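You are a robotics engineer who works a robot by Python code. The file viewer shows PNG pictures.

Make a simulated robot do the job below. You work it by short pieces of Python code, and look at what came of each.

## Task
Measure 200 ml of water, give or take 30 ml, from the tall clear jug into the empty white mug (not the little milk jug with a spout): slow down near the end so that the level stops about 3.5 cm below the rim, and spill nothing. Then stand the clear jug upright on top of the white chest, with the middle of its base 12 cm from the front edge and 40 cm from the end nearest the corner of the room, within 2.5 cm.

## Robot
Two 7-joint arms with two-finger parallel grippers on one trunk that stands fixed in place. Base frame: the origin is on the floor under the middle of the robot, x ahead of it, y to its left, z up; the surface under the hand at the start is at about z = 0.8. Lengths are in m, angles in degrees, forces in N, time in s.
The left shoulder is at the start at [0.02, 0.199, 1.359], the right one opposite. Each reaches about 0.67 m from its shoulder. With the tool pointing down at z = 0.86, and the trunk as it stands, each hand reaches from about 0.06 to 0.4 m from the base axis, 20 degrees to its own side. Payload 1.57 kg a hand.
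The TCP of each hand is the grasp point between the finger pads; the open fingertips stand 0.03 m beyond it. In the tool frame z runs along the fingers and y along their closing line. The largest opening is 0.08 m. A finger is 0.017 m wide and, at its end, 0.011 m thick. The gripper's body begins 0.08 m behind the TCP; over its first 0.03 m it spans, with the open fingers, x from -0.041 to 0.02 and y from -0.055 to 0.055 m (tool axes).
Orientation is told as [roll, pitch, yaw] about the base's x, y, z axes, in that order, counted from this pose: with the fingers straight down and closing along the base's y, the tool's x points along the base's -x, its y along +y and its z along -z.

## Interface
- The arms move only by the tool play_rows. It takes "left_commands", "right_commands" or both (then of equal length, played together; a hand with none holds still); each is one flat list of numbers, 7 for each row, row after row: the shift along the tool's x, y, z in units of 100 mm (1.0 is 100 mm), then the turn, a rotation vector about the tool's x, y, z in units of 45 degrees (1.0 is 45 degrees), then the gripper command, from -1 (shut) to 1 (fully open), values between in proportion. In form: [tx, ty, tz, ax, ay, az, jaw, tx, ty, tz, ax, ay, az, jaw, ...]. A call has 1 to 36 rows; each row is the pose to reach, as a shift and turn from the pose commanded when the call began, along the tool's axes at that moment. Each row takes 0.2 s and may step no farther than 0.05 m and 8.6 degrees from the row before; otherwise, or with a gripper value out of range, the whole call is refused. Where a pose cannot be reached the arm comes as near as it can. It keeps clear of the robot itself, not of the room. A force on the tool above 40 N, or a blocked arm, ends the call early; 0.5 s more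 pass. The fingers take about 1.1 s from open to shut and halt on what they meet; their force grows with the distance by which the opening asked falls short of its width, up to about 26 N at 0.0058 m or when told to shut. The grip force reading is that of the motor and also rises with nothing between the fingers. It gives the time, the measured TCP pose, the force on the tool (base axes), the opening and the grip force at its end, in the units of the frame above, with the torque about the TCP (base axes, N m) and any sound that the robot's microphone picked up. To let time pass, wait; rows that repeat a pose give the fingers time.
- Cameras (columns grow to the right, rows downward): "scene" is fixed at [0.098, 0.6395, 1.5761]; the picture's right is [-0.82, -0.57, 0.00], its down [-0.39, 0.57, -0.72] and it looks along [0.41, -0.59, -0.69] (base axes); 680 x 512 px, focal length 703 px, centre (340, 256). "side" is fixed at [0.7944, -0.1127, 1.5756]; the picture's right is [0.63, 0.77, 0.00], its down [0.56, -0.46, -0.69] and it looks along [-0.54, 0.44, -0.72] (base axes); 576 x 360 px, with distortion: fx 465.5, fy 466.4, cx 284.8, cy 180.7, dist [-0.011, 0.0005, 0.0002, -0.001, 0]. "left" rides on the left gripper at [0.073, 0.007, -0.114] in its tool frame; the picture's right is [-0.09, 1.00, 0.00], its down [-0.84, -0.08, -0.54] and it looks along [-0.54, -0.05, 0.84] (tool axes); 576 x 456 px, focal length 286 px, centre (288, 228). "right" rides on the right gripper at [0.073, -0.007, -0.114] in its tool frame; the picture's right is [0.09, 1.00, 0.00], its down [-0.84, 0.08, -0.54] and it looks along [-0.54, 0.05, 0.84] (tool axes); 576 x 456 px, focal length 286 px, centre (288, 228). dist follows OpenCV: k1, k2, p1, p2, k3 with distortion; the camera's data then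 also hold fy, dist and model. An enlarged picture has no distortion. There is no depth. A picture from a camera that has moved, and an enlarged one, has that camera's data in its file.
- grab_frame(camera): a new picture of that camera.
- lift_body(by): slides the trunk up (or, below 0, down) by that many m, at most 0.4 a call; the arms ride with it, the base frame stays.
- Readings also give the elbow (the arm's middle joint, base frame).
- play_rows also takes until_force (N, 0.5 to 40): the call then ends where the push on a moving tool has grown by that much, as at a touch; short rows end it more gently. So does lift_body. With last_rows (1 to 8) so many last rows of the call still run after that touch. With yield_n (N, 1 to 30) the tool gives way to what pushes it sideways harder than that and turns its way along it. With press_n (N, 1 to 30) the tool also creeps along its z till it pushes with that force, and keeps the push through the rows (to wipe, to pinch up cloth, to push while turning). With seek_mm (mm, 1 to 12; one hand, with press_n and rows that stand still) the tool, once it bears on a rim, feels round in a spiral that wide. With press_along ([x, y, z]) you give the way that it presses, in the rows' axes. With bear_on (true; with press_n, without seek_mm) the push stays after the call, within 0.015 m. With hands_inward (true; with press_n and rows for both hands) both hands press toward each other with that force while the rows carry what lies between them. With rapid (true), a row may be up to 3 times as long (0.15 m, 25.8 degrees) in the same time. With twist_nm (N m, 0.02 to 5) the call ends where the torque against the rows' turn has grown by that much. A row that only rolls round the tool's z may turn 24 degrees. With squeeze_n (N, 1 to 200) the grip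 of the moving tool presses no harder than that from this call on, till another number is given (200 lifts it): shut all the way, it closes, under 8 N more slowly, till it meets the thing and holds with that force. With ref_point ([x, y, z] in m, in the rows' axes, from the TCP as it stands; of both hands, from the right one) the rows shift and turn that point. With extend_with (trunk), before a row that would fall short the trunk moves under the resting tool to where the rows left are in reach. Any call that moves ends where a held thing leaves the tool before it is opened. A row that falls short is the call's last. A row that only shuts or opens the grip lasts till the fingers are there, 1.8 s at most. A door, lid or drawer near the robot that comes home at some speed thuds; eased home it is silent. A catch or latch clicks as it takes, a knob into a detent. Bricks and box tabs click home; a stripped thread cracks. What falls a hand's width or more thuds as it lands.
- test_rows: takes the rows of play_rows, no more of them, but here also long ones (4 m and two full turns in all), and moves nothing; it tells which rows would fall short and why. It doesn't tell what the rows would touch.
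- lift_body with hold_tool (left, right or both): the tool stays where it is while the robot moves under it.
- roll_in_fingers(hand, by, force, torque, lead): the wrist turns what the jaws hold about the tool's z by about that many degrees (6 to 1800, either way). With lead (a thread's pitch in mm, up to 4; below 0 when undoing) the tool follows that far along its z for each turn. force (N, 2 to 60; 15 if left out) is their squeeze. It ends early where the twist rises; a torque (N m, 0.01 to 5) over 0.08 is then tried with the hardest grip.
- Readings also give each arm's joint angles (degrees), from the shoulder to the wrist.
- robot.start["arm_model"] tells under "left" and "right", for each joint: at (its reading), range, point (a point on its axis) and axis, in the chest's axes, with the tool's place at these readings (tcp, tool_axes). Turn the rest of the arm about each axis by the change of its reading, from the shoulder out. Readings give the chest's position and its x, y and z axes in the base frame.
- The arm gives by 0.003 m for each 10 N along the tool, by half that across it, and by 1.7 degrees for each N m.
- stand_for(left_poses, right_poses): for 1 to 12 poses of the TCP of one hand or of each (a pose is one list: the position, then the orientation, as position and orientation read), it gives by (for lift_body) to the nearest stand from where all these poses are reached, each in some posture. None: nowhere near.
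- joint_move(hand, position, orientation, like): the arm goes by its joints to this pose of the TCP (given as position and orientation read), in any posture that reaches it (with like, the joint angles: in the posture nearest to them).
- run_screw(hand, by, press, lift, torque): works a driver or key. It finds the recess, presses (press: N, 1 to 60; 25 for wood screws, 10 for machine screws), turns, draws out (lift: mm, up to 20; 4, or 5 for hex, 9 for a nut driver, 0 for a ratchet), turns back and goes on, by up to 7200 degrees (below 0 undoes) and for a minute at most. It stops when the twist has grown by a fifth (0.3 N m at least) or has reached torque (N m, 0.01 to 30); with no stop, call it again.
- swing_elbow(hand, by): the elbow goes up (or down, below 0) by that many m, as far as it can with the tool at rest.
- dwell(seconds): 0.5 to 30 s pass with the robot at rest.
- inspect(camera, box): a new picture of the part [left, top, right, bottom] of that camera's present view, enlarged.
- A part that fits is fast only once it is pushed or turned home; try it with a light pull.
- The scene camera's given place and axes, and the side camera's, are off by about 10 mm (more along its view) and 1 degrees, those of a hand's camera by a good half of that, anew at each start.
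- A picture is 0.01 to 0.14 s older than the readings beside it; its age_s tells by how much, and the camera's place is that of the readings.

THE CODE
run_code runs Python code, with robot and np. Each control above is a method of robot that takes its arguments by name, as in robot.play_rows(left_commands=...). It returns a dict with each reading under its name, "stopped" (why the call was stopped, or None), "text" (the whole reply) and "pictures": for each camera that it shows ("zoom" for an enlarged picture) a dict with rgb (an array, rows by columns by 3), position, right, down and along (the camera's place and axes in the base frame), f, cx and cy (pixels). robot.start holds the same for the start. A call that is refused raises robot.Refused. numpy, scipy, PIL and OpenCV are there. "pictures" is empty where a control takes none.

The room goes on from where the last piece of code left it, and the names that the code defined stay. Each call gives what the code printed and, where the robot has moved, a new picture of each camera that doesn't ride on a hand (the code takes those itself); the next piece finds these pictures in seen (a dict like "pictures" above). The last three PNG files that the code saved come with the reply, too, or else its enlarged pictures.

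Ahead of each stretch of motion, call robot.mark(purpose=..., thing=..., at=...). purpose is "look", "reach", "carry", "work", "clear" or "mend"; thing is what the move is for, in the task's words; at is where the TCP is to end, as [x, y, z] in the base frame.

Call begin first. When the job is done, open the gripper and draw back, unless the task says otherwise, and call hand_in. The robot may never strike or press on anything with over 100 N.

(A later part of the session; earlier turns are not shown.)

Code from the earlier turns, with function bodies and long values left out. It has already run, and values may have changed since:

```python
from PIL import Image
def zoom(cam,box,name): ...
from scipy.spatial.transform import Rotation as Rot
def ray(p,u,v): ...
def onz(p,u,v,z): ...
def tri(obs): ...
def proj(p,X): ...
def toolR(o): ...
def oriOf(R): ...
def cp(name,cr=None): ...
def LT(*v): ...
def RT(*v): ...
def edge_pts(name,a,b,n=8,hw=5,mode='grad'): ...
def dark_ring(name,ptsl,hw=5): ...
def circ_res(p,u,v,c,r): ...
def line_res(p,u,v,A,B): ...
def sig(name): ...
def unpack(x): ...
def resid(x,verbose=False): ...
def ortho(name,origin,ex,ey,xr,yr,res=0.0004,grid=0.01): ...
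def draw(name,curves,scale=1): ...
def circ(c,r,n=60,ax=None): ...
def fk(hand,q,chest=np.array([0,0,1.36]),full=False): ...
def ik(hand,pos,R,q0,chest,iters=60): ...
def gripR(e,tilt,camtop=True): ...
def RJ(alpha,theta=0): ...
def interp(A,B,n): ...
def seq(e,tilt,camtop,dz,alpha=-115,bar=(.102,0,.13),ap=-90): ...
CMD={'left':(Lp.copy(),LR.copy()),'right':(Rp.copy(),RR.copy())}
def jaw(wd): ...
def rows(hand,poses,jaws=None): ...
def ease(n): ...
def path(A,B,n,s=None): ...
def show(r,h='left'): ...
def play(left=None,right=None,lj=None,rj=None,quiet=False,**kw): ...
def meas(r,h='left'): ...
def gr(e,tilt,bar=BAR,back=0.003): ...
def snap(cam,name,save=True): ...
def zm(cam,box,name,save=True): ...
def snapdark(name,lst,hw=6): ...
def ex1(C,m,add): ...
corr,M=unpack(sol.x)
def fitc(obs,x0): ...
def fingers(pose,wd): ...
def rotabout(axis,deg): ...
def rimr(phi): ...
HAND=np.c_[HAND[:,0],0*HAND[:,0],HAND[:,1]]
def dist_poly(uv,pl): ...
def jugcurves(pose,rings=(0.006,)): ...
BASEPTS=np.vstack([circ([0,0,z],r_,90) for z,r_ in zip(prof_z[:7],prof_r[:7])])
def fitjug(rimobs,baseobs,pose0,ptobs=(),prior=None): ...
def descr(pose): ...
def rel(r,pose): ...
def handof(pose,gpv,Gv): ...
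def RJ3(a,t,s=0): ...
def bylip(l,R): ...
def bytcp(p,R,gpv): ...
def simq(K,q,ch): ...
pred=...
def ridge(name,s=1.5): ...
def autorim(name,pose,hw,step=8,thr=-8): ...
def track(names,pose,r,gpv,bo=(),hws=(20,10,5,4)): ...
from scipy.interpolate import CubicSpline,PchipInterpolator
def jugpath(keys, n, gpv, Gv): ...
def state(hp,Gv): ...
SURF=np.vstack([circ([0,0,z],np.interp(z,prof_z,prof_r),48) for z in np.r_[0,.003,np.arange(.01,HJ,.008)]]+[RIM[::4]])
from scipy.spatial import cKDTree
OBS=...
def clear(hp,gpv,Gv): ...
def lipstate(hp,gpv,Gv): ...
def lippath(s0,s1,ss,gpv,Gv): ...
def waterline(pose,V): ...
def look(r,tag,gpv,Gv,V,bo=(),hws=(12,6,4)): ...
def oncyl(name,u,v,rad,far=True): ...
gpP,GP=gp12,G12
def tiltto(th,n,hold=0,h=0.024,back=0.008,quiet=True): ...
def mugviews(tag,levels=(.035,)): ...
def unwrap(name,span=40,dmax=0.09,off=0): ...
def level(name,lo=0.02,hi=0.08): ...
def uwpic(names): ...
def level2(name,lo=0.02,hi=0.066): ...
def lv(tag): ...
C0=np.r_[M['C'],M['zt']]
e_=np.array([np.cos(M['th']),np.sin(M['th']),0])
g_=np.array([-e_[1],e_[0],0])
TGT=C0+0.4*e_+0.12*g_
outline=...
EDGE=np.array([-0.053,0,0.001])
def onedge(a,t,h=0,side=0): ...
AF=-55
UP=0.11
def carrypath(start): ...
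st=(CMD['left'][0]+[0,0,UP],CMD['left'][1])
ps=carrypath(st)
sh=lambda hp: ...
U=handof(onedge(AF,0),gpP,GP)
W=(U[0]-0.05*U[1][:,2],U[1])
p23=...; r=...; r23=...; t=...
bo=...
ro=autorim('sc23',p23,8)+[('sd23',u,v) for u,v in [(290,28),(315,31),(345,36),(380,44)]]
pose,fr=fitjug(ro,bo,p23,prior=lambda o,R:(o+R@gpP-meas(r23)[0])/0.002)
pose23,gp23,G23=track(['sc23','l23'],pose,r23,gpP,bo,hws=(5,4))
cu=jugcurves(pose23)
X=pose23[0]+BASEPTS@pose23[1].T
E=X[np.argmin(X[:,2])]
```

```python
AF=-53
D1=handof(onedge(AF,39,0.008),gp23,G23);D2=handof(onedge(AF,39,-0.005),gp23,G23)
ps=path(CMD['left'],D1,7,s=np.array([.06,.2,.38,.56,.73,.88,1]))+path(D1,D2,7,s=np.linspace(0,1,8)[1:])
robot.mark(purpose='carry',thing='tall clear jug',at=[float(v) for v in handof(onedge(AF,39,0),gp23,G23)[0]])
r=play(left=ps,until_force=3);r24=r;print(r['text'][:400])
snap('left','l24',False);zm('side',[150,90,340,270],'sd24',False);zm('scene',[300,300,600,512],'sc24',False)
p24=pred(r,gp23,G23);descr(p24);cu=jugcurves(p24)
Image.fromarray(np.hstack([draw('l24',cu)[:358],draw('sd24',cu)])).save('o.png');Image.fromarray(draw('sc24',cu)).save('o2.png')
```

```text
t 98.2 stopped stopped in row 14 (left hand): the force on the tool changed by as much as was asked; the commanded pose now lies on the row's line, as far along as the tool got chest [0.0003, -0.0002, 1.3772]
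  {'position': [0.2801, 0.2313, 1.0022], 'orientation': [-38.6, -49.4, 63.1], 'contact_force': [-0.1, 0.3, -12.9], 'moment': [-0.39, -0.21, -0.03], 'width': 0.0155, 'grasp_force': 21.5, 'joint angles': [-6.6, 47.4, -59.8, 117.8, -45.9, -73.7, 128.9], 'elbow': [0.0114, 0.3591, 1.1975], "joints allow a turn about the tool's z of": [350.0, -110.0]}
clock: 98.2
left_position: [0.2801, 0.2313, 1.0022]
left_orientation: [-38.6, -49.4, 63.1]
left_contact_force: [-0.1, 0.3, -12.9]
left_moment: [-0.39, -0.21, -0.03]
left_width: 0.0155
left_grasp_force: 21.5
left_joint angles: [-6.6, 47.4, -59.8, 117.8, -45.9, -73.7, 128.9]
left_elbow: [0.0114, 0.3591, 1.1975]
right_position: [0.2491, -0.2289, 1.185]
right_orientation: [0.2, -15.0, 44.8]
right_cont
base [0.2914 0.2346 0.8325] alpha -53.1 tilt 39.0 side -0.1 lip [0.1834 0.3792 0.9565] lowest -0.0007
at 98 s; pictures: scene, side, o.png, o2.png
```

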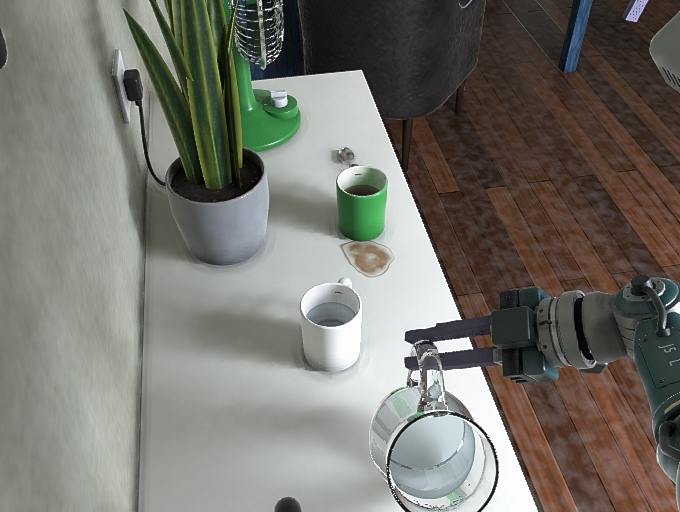

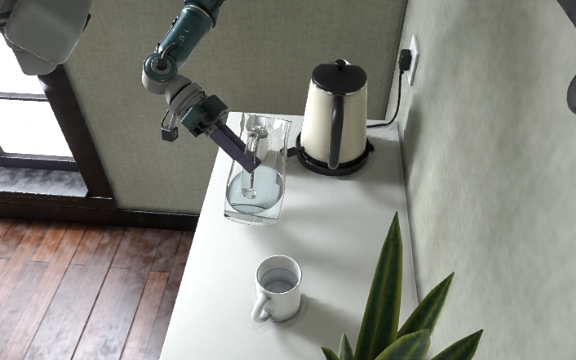

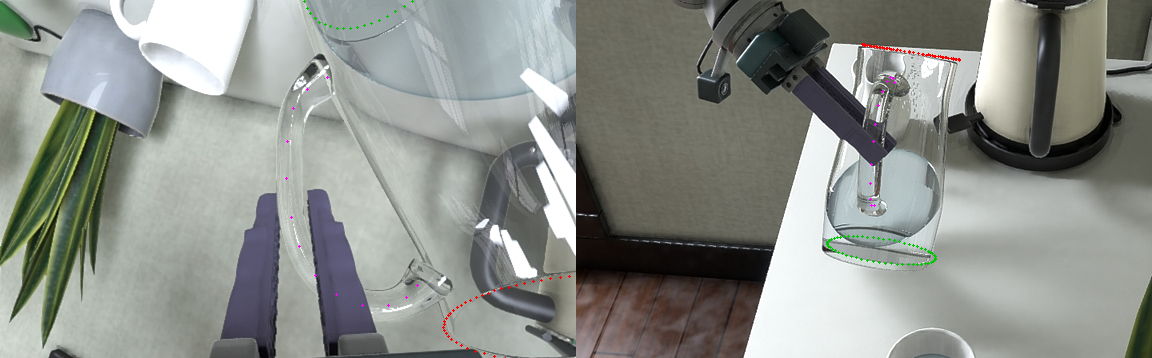

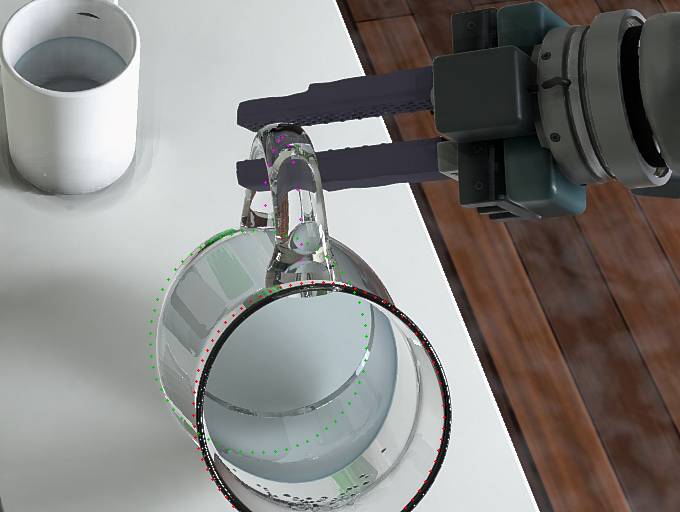

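```python
CMD['left']=meas(r24)
E0=p24[0]+p24[1]@EDGE
a0=Rot.from_matrix(p24[1]).as_euler('ZYX',degrees=True)
def rolled(t):
    R=RJ3(a0[0],t,a0[2]*t/39);o=E0-R@EDGE
    low=(o+BASEPTS@R.T)[:,2].min()-M['zt']
    want=-0.0007-0.0008*min(1,(39-t)/8)*min(1,t/6)
    return (o+[0,0,want-low],R)
ps=[handof(rolled(-a0[1]*(1-s)),gp23,G23) for s in ease(19)];ps+=[ps[-1]]*3
descr(rolled(0));print(ps[-1][0])
t=robot.test_rows(left_commands=rows('left',ps))['text'];print(t)
if t.startswith('every'):
    robot.mark(purpose='carry',thing='tall clear jug',at=[float(v) for v in ps[-1][0]])
    r=play(left=ps);r25=r
    snap('left','l25',False);zm('side',[150,90,340,290],'sd25',False);zm('scene',[300,280,600,512],'sc25',False)
    p25=pred(r,gp23,G23);descr(p25);cu=jugcurves(p25)+[(circ(TGT,.025,30),(0,0,255))]
    Image.fromarray(np.hstack([draw('l25',cu)[:358],draw('sd25',cu)])).save('o.png');Image.fromarray(draw('sc25',cu)).save('o2.png')
```

```text
base [0.2981 0.2256 0.8004] alpha -53.1 tilt -0.0 side 0.0 lip [0.2609 0.2752 1.0104] lowest -0.0007
[0.3513 0.1359 0.9347]
every row is in reach
t 102.7 stopped None chest [0.0005, -0.0001, 1.3772]
  {'position': [0.3533, 0.1368, 0.9362], 'orientation': [24.2, -50.5, 13.2], 'contact_force': [0.1, -0.9, -6.9], 'mean force': [0.03, -0.86, -7.0], 'moment': [-0.22, -0.22, 0.06], 'width': 0.0153, 'grasp_force': 20.8, 'joint angles': [19.2, 0.8, -63.4, 61.2, -35.2, -85.8, 92.6], 'elbow': [0.1077, 0.1816, 1.1559], "joints allow a turn about the tool's z of": [310.0, -90.0]}
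base [0.2997 0.2267 0.8021] alpha -53.0 tilt -0.1 side 0.0 lip [0.2626 0.2757 1.0123] lowest 0.0009
at 103 s; pictures: scene, side, o.png, o2.png
```

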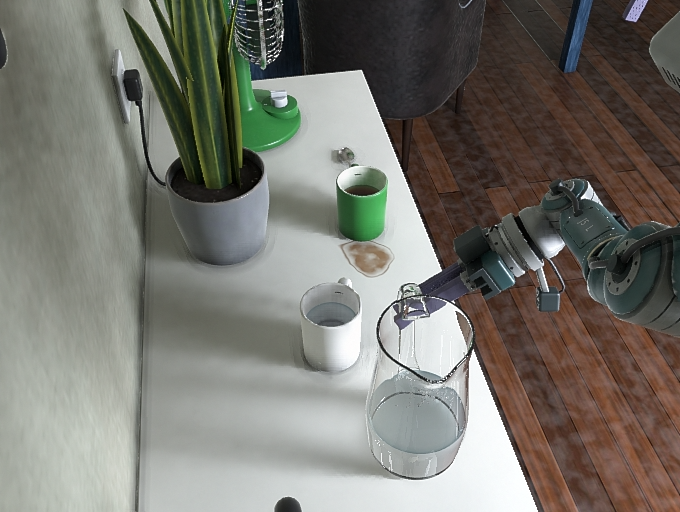

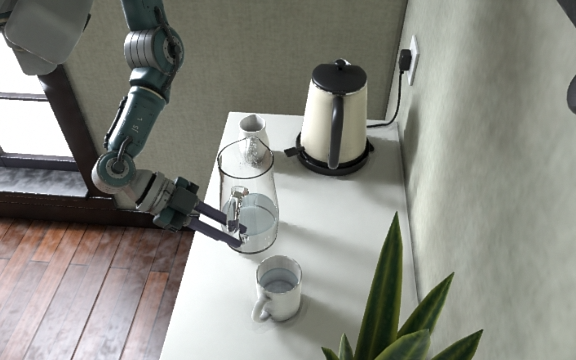

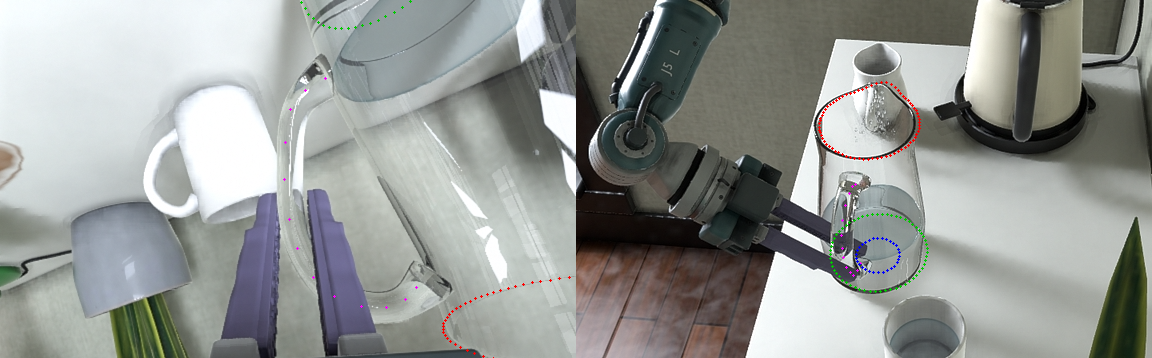

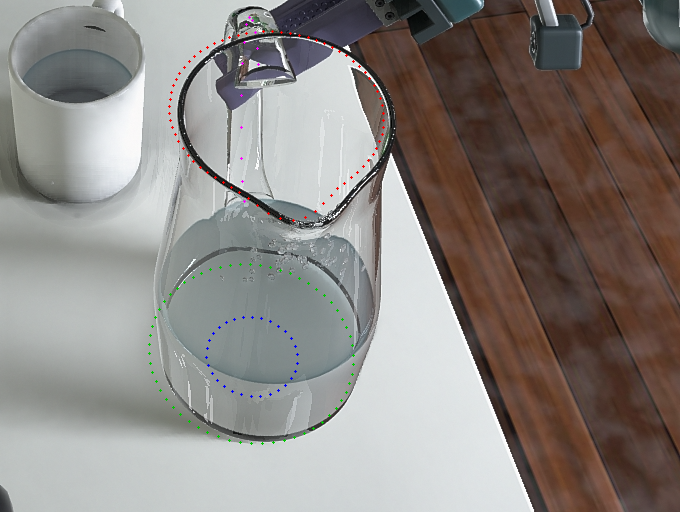

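```python
dn=(CMD['left'][0]+[0,0,-0.0025],CMD['left'][1])
robot.mark(purpose='carry',thing='tall clear jug',at=[float(v) for v in dn[0]])
r=play(left=path(CMD['left'],dn,3)+[dn]*2)
print(r['left_mean force'])
if abs(r['left_mean force'][2])<6:
    robot.mark(purpose='clear',thing='tall clear jug',at=[float(v) for v in dn[0]])
    r=play(left=[dn]*3,lj=[jaw(.02),jaw(.03),jaw(.036)])
r26=r
snap('left','l26');zm('side',[170,120,320,290],'sd26');zm('scene',[330,240,540,500],'sc26')
```

```text
t 103.8 stopped None chest [0.0007, -0.0002, 1.3773]
  {'position': [0.3539, 0.1355, 0.9345], 'orientation': [24.5, -50.4, 13.0], 'contact_force': [1.1, -2.1, -4.4], 'mean force': [1.74, -2.29, -4.37], 'moment': [-0.16, -0.12, -0.05], 'width': 0.0152, 'grasp_force': 20.4, 'joint angles': [19.3, 0.4, -63.5, 60.3, -35.3, -85.3, 92.8], 'elbow': [0.1085, 0.1777, 1.1558], "joints allow a turn about the tool's z of": [310.0, -90.0]}
[1.74, -2.29, -4.37]
t 106.3 stopped None chest [0.0007, 0.0001, 1.3773]
  {'position': [0.3532, 0.1362, 0.9331], 'orientation': [24.3, -50.7, 12.9], 'contact_force': [-0.1, 0.3, 0.0], 'mean force': [0.18, -0.41, -0.76], 'moment': [-0.03, 0.02, -0.02], 'width': 0.036, 'grasp_force': 0.0, 'joint angles': [19.1, 0.5, -63.6, 60.2, -35.5, -85.3, 93.1], 'elbow': [0.1089, 0.1765, 1.1526], "joints allow a turn about the tool's z of": [310.0, -90.0]}
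at 106 s; pictures: scene, side, l26.png, sd26.png, sc26.png
```

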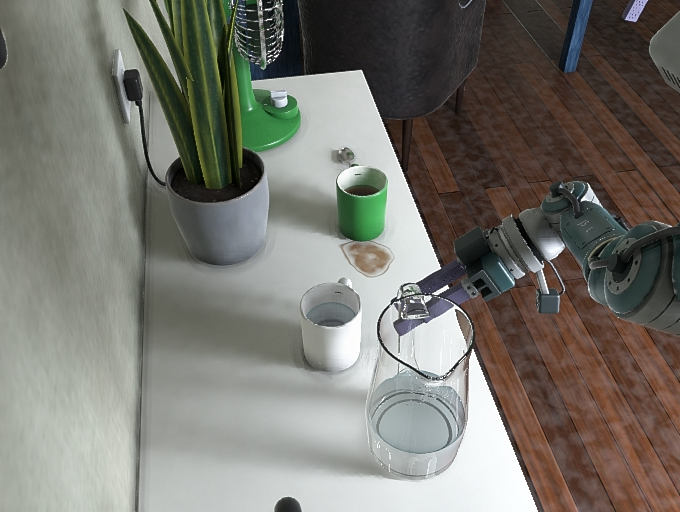

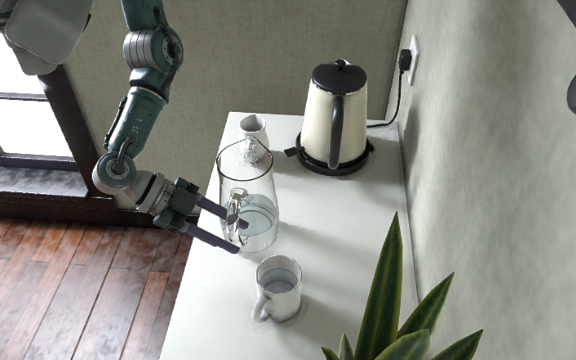

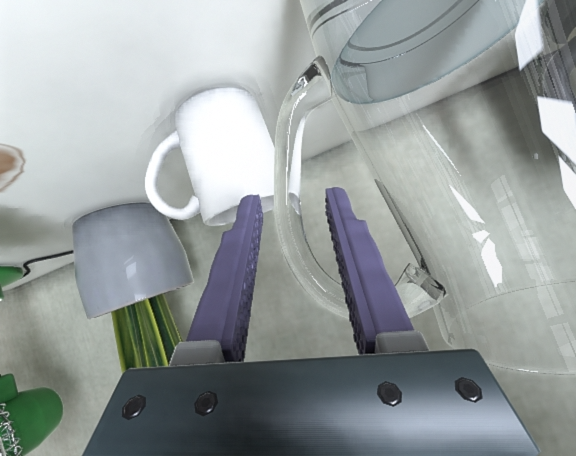

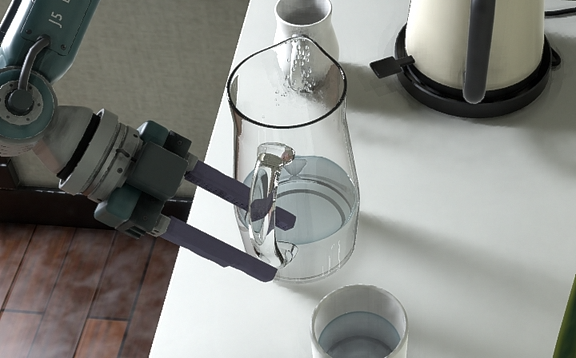

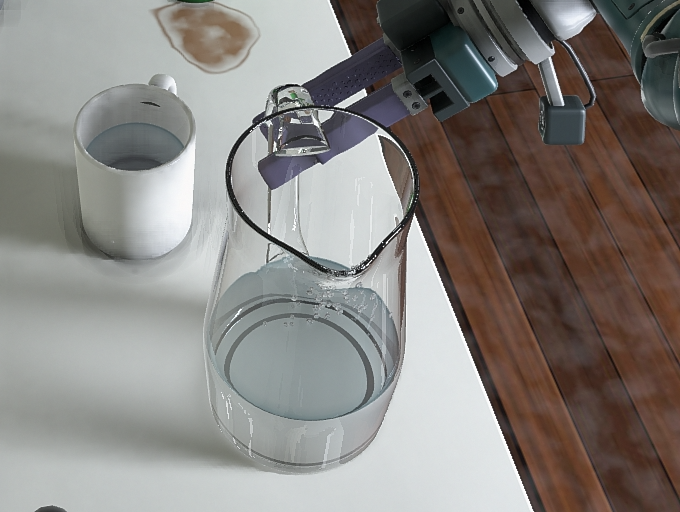

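```python
pose=(p25[0],RJ3(-53,0))
pri=lambda o,R:np.r_[(o[2]-M['zt'])/0.002,R[:2,2]/0.003]
for hw in(14,7,4):
    ro=autorim('sc26',pose,hw)+autorim('sd26',pose,hw)
    pose,fr=fitjug(ro,[],pose,prior=pri)
descr(pose);pose26=pose
print('from end',(pose[0]-C0)@e_,'from front',(pose[0]-C0)@g_,np.median(abs(fr)))
wat=[('sc26',u,v) for u,v in [(211,335),(222,378),(260,408),(310,420),(360,411),(393,378),(399,335)]]+[('sd26',u,v) for u,v in [(357,200),(348,175),(325,159),(345,228),(320,241),(300,244)]]
print('water',fitc(wat,[.3,.22,.865,.055]))
p0,R0_=CMD['left'];zt_=R0_[:,2];hdF=RJ(-53)[:,0]
k=np.array([[0,0,0,0],[.3,*(-0.04*zt_)],[.55,*(-0.062*zt_+[0,0,.012]+0.012*hdF)],[1,*(-0.07*zt_+[0,0,.07]+0.08*hdF)]])
sp=PchipInterpolator(k[:,0],k[:,1:]);ss=ease(12)
ps=[(p0+sp(s),R0_) for s in ss];lj=[jaw(.036) if s<.55 else jaw(.036)+(1-jaw(.036))*(s-.55)/.45 for s in ss]
JP=np.vstack([pose[0]+SURF@pose[1].T]+[pose[0]+(HAND+[0,y,0])@pose[1].T for y in(-.01,0,.01)]);tj=cKDTree(JP)
print([round(tj.query(fingers(hp,(j+1)*.04))[0].min(),3) for hp,j in zip(ps,lj)],ps[-1][0])
print(robot.test_rows(left_commands=rows('left',ps,lj))['text'])
```

```text
base [0.2968 0.2206 0.799 ] alpha -50.4 tilt 0.0 side -0.0 lip [0.2574 0.2685 1.009 ] lowest -0.0021
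from end 0.4019023386287712 from front 0.11473113110766271 0.3535853538284611
water (array([0.2969, 0.2208, 0.8628, 0.0561]), np.float64(1.2024192788508787))
[np.float64(0.014), np.float64(0.014), np.float64(0.014), np.float64(0.015), np.float64(0.016), np.float64(0.018), np.float64(0.026), np.float64(0.041), np.float64(0.053), np.float64(0.066), np.float64(0.075), np.float64(0.079)] [0.3579 0.0331 1.0429]
every row is in reach
at 106 s; pictures: scene, side
```

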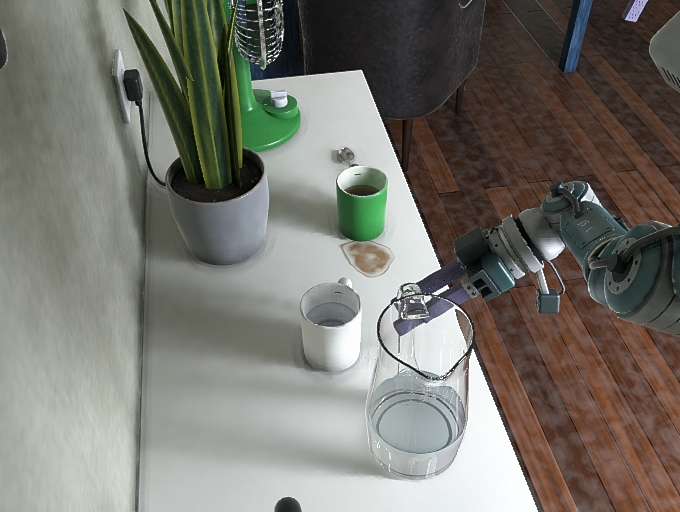

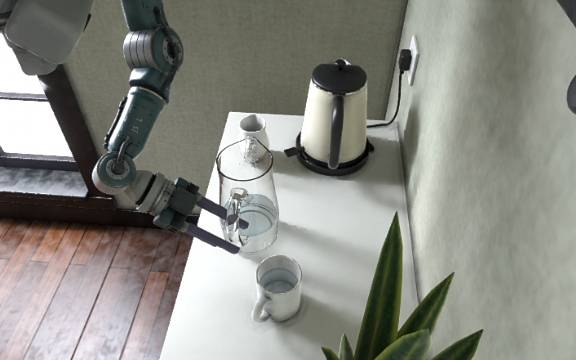

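```python
robot.mark(purpose='clear',thing='tall clear jug',at=[float(v) for v in ps[-1][0]])
r=play(left=ps,lj=lj)
zm('scene',[260,220,540,500],'sc27');zm('side',[170,100,400,340],'sd27')
pose=pose26
for hw in(7,4):
    ro=autorim('sc27',pose,hw)+autorim('sd27',pose,hw);pose,fr=fitjug(ro,[],pose,prior=pri)
descr(pose);print('from end',(pose[0]-C0)@e_,'from front',(pose[0]-C0)@g_)
d,i=lv('28');Image.fromarray(i).save('o.png')
```

```text
t 109.7 stopped None chest [0.0007, 0.0001, 1.3775]
  {'position': [0.3592, 0.0301, 1.0431], 'orientation': [24.0, -50.5, 13.4], 'contact_force': [0.1, -0.5, -1.1], 'moment': [0.01, 0.01, 0.02], 'width': 0.0782, 'grasp_force': 0.1, 'joint angles': [36.8, -13.1, -77.8, 65.2, -17.1, -110.1, 90.7], 'elbow': [0.1602, 0.1225, 1.1995], "joints allow a turn about the tool's z of": [250.0, -10.0]}
base [0.2968 0.2208 0.799 ] alpha -50.6 tilt -0.0 side -0.0 lip [0.2576 0.2687 1.009 ] lowest -0.0021
from end 0.4017550379365661 from front 0.11482892413324654
28 (35.8, 6.2) (34.3, 6.4)
at 110 s; pictures: scene, side, sc27.png, sd27.png, o.png
```

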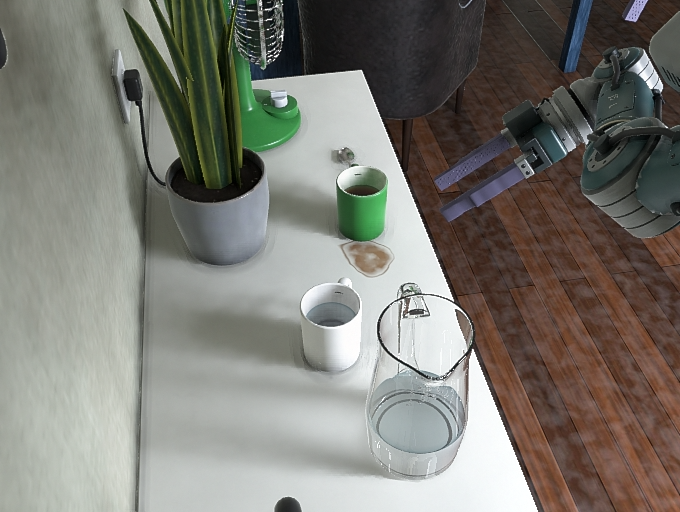

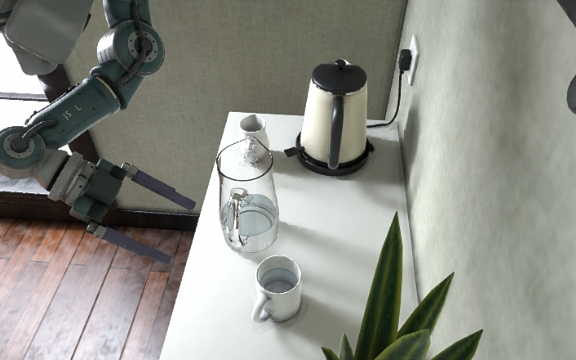

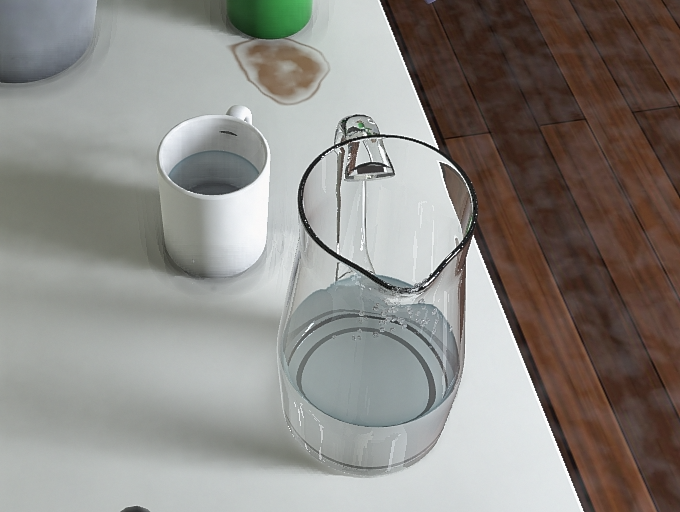

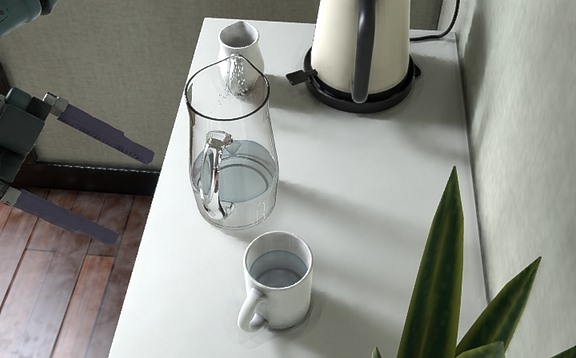

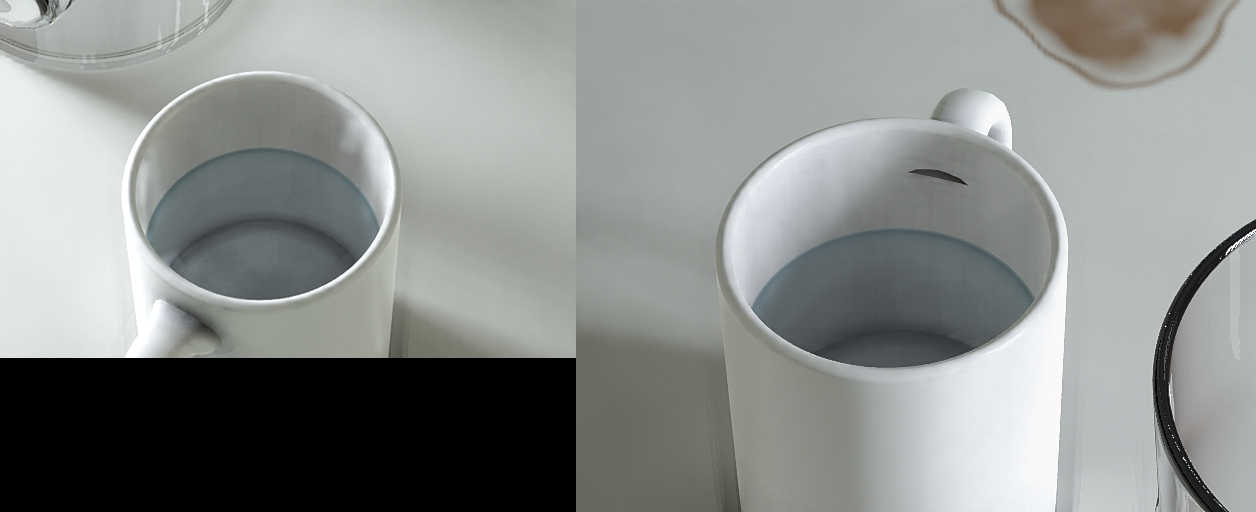

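Request:
hand_in()

```text
Handed in.
```

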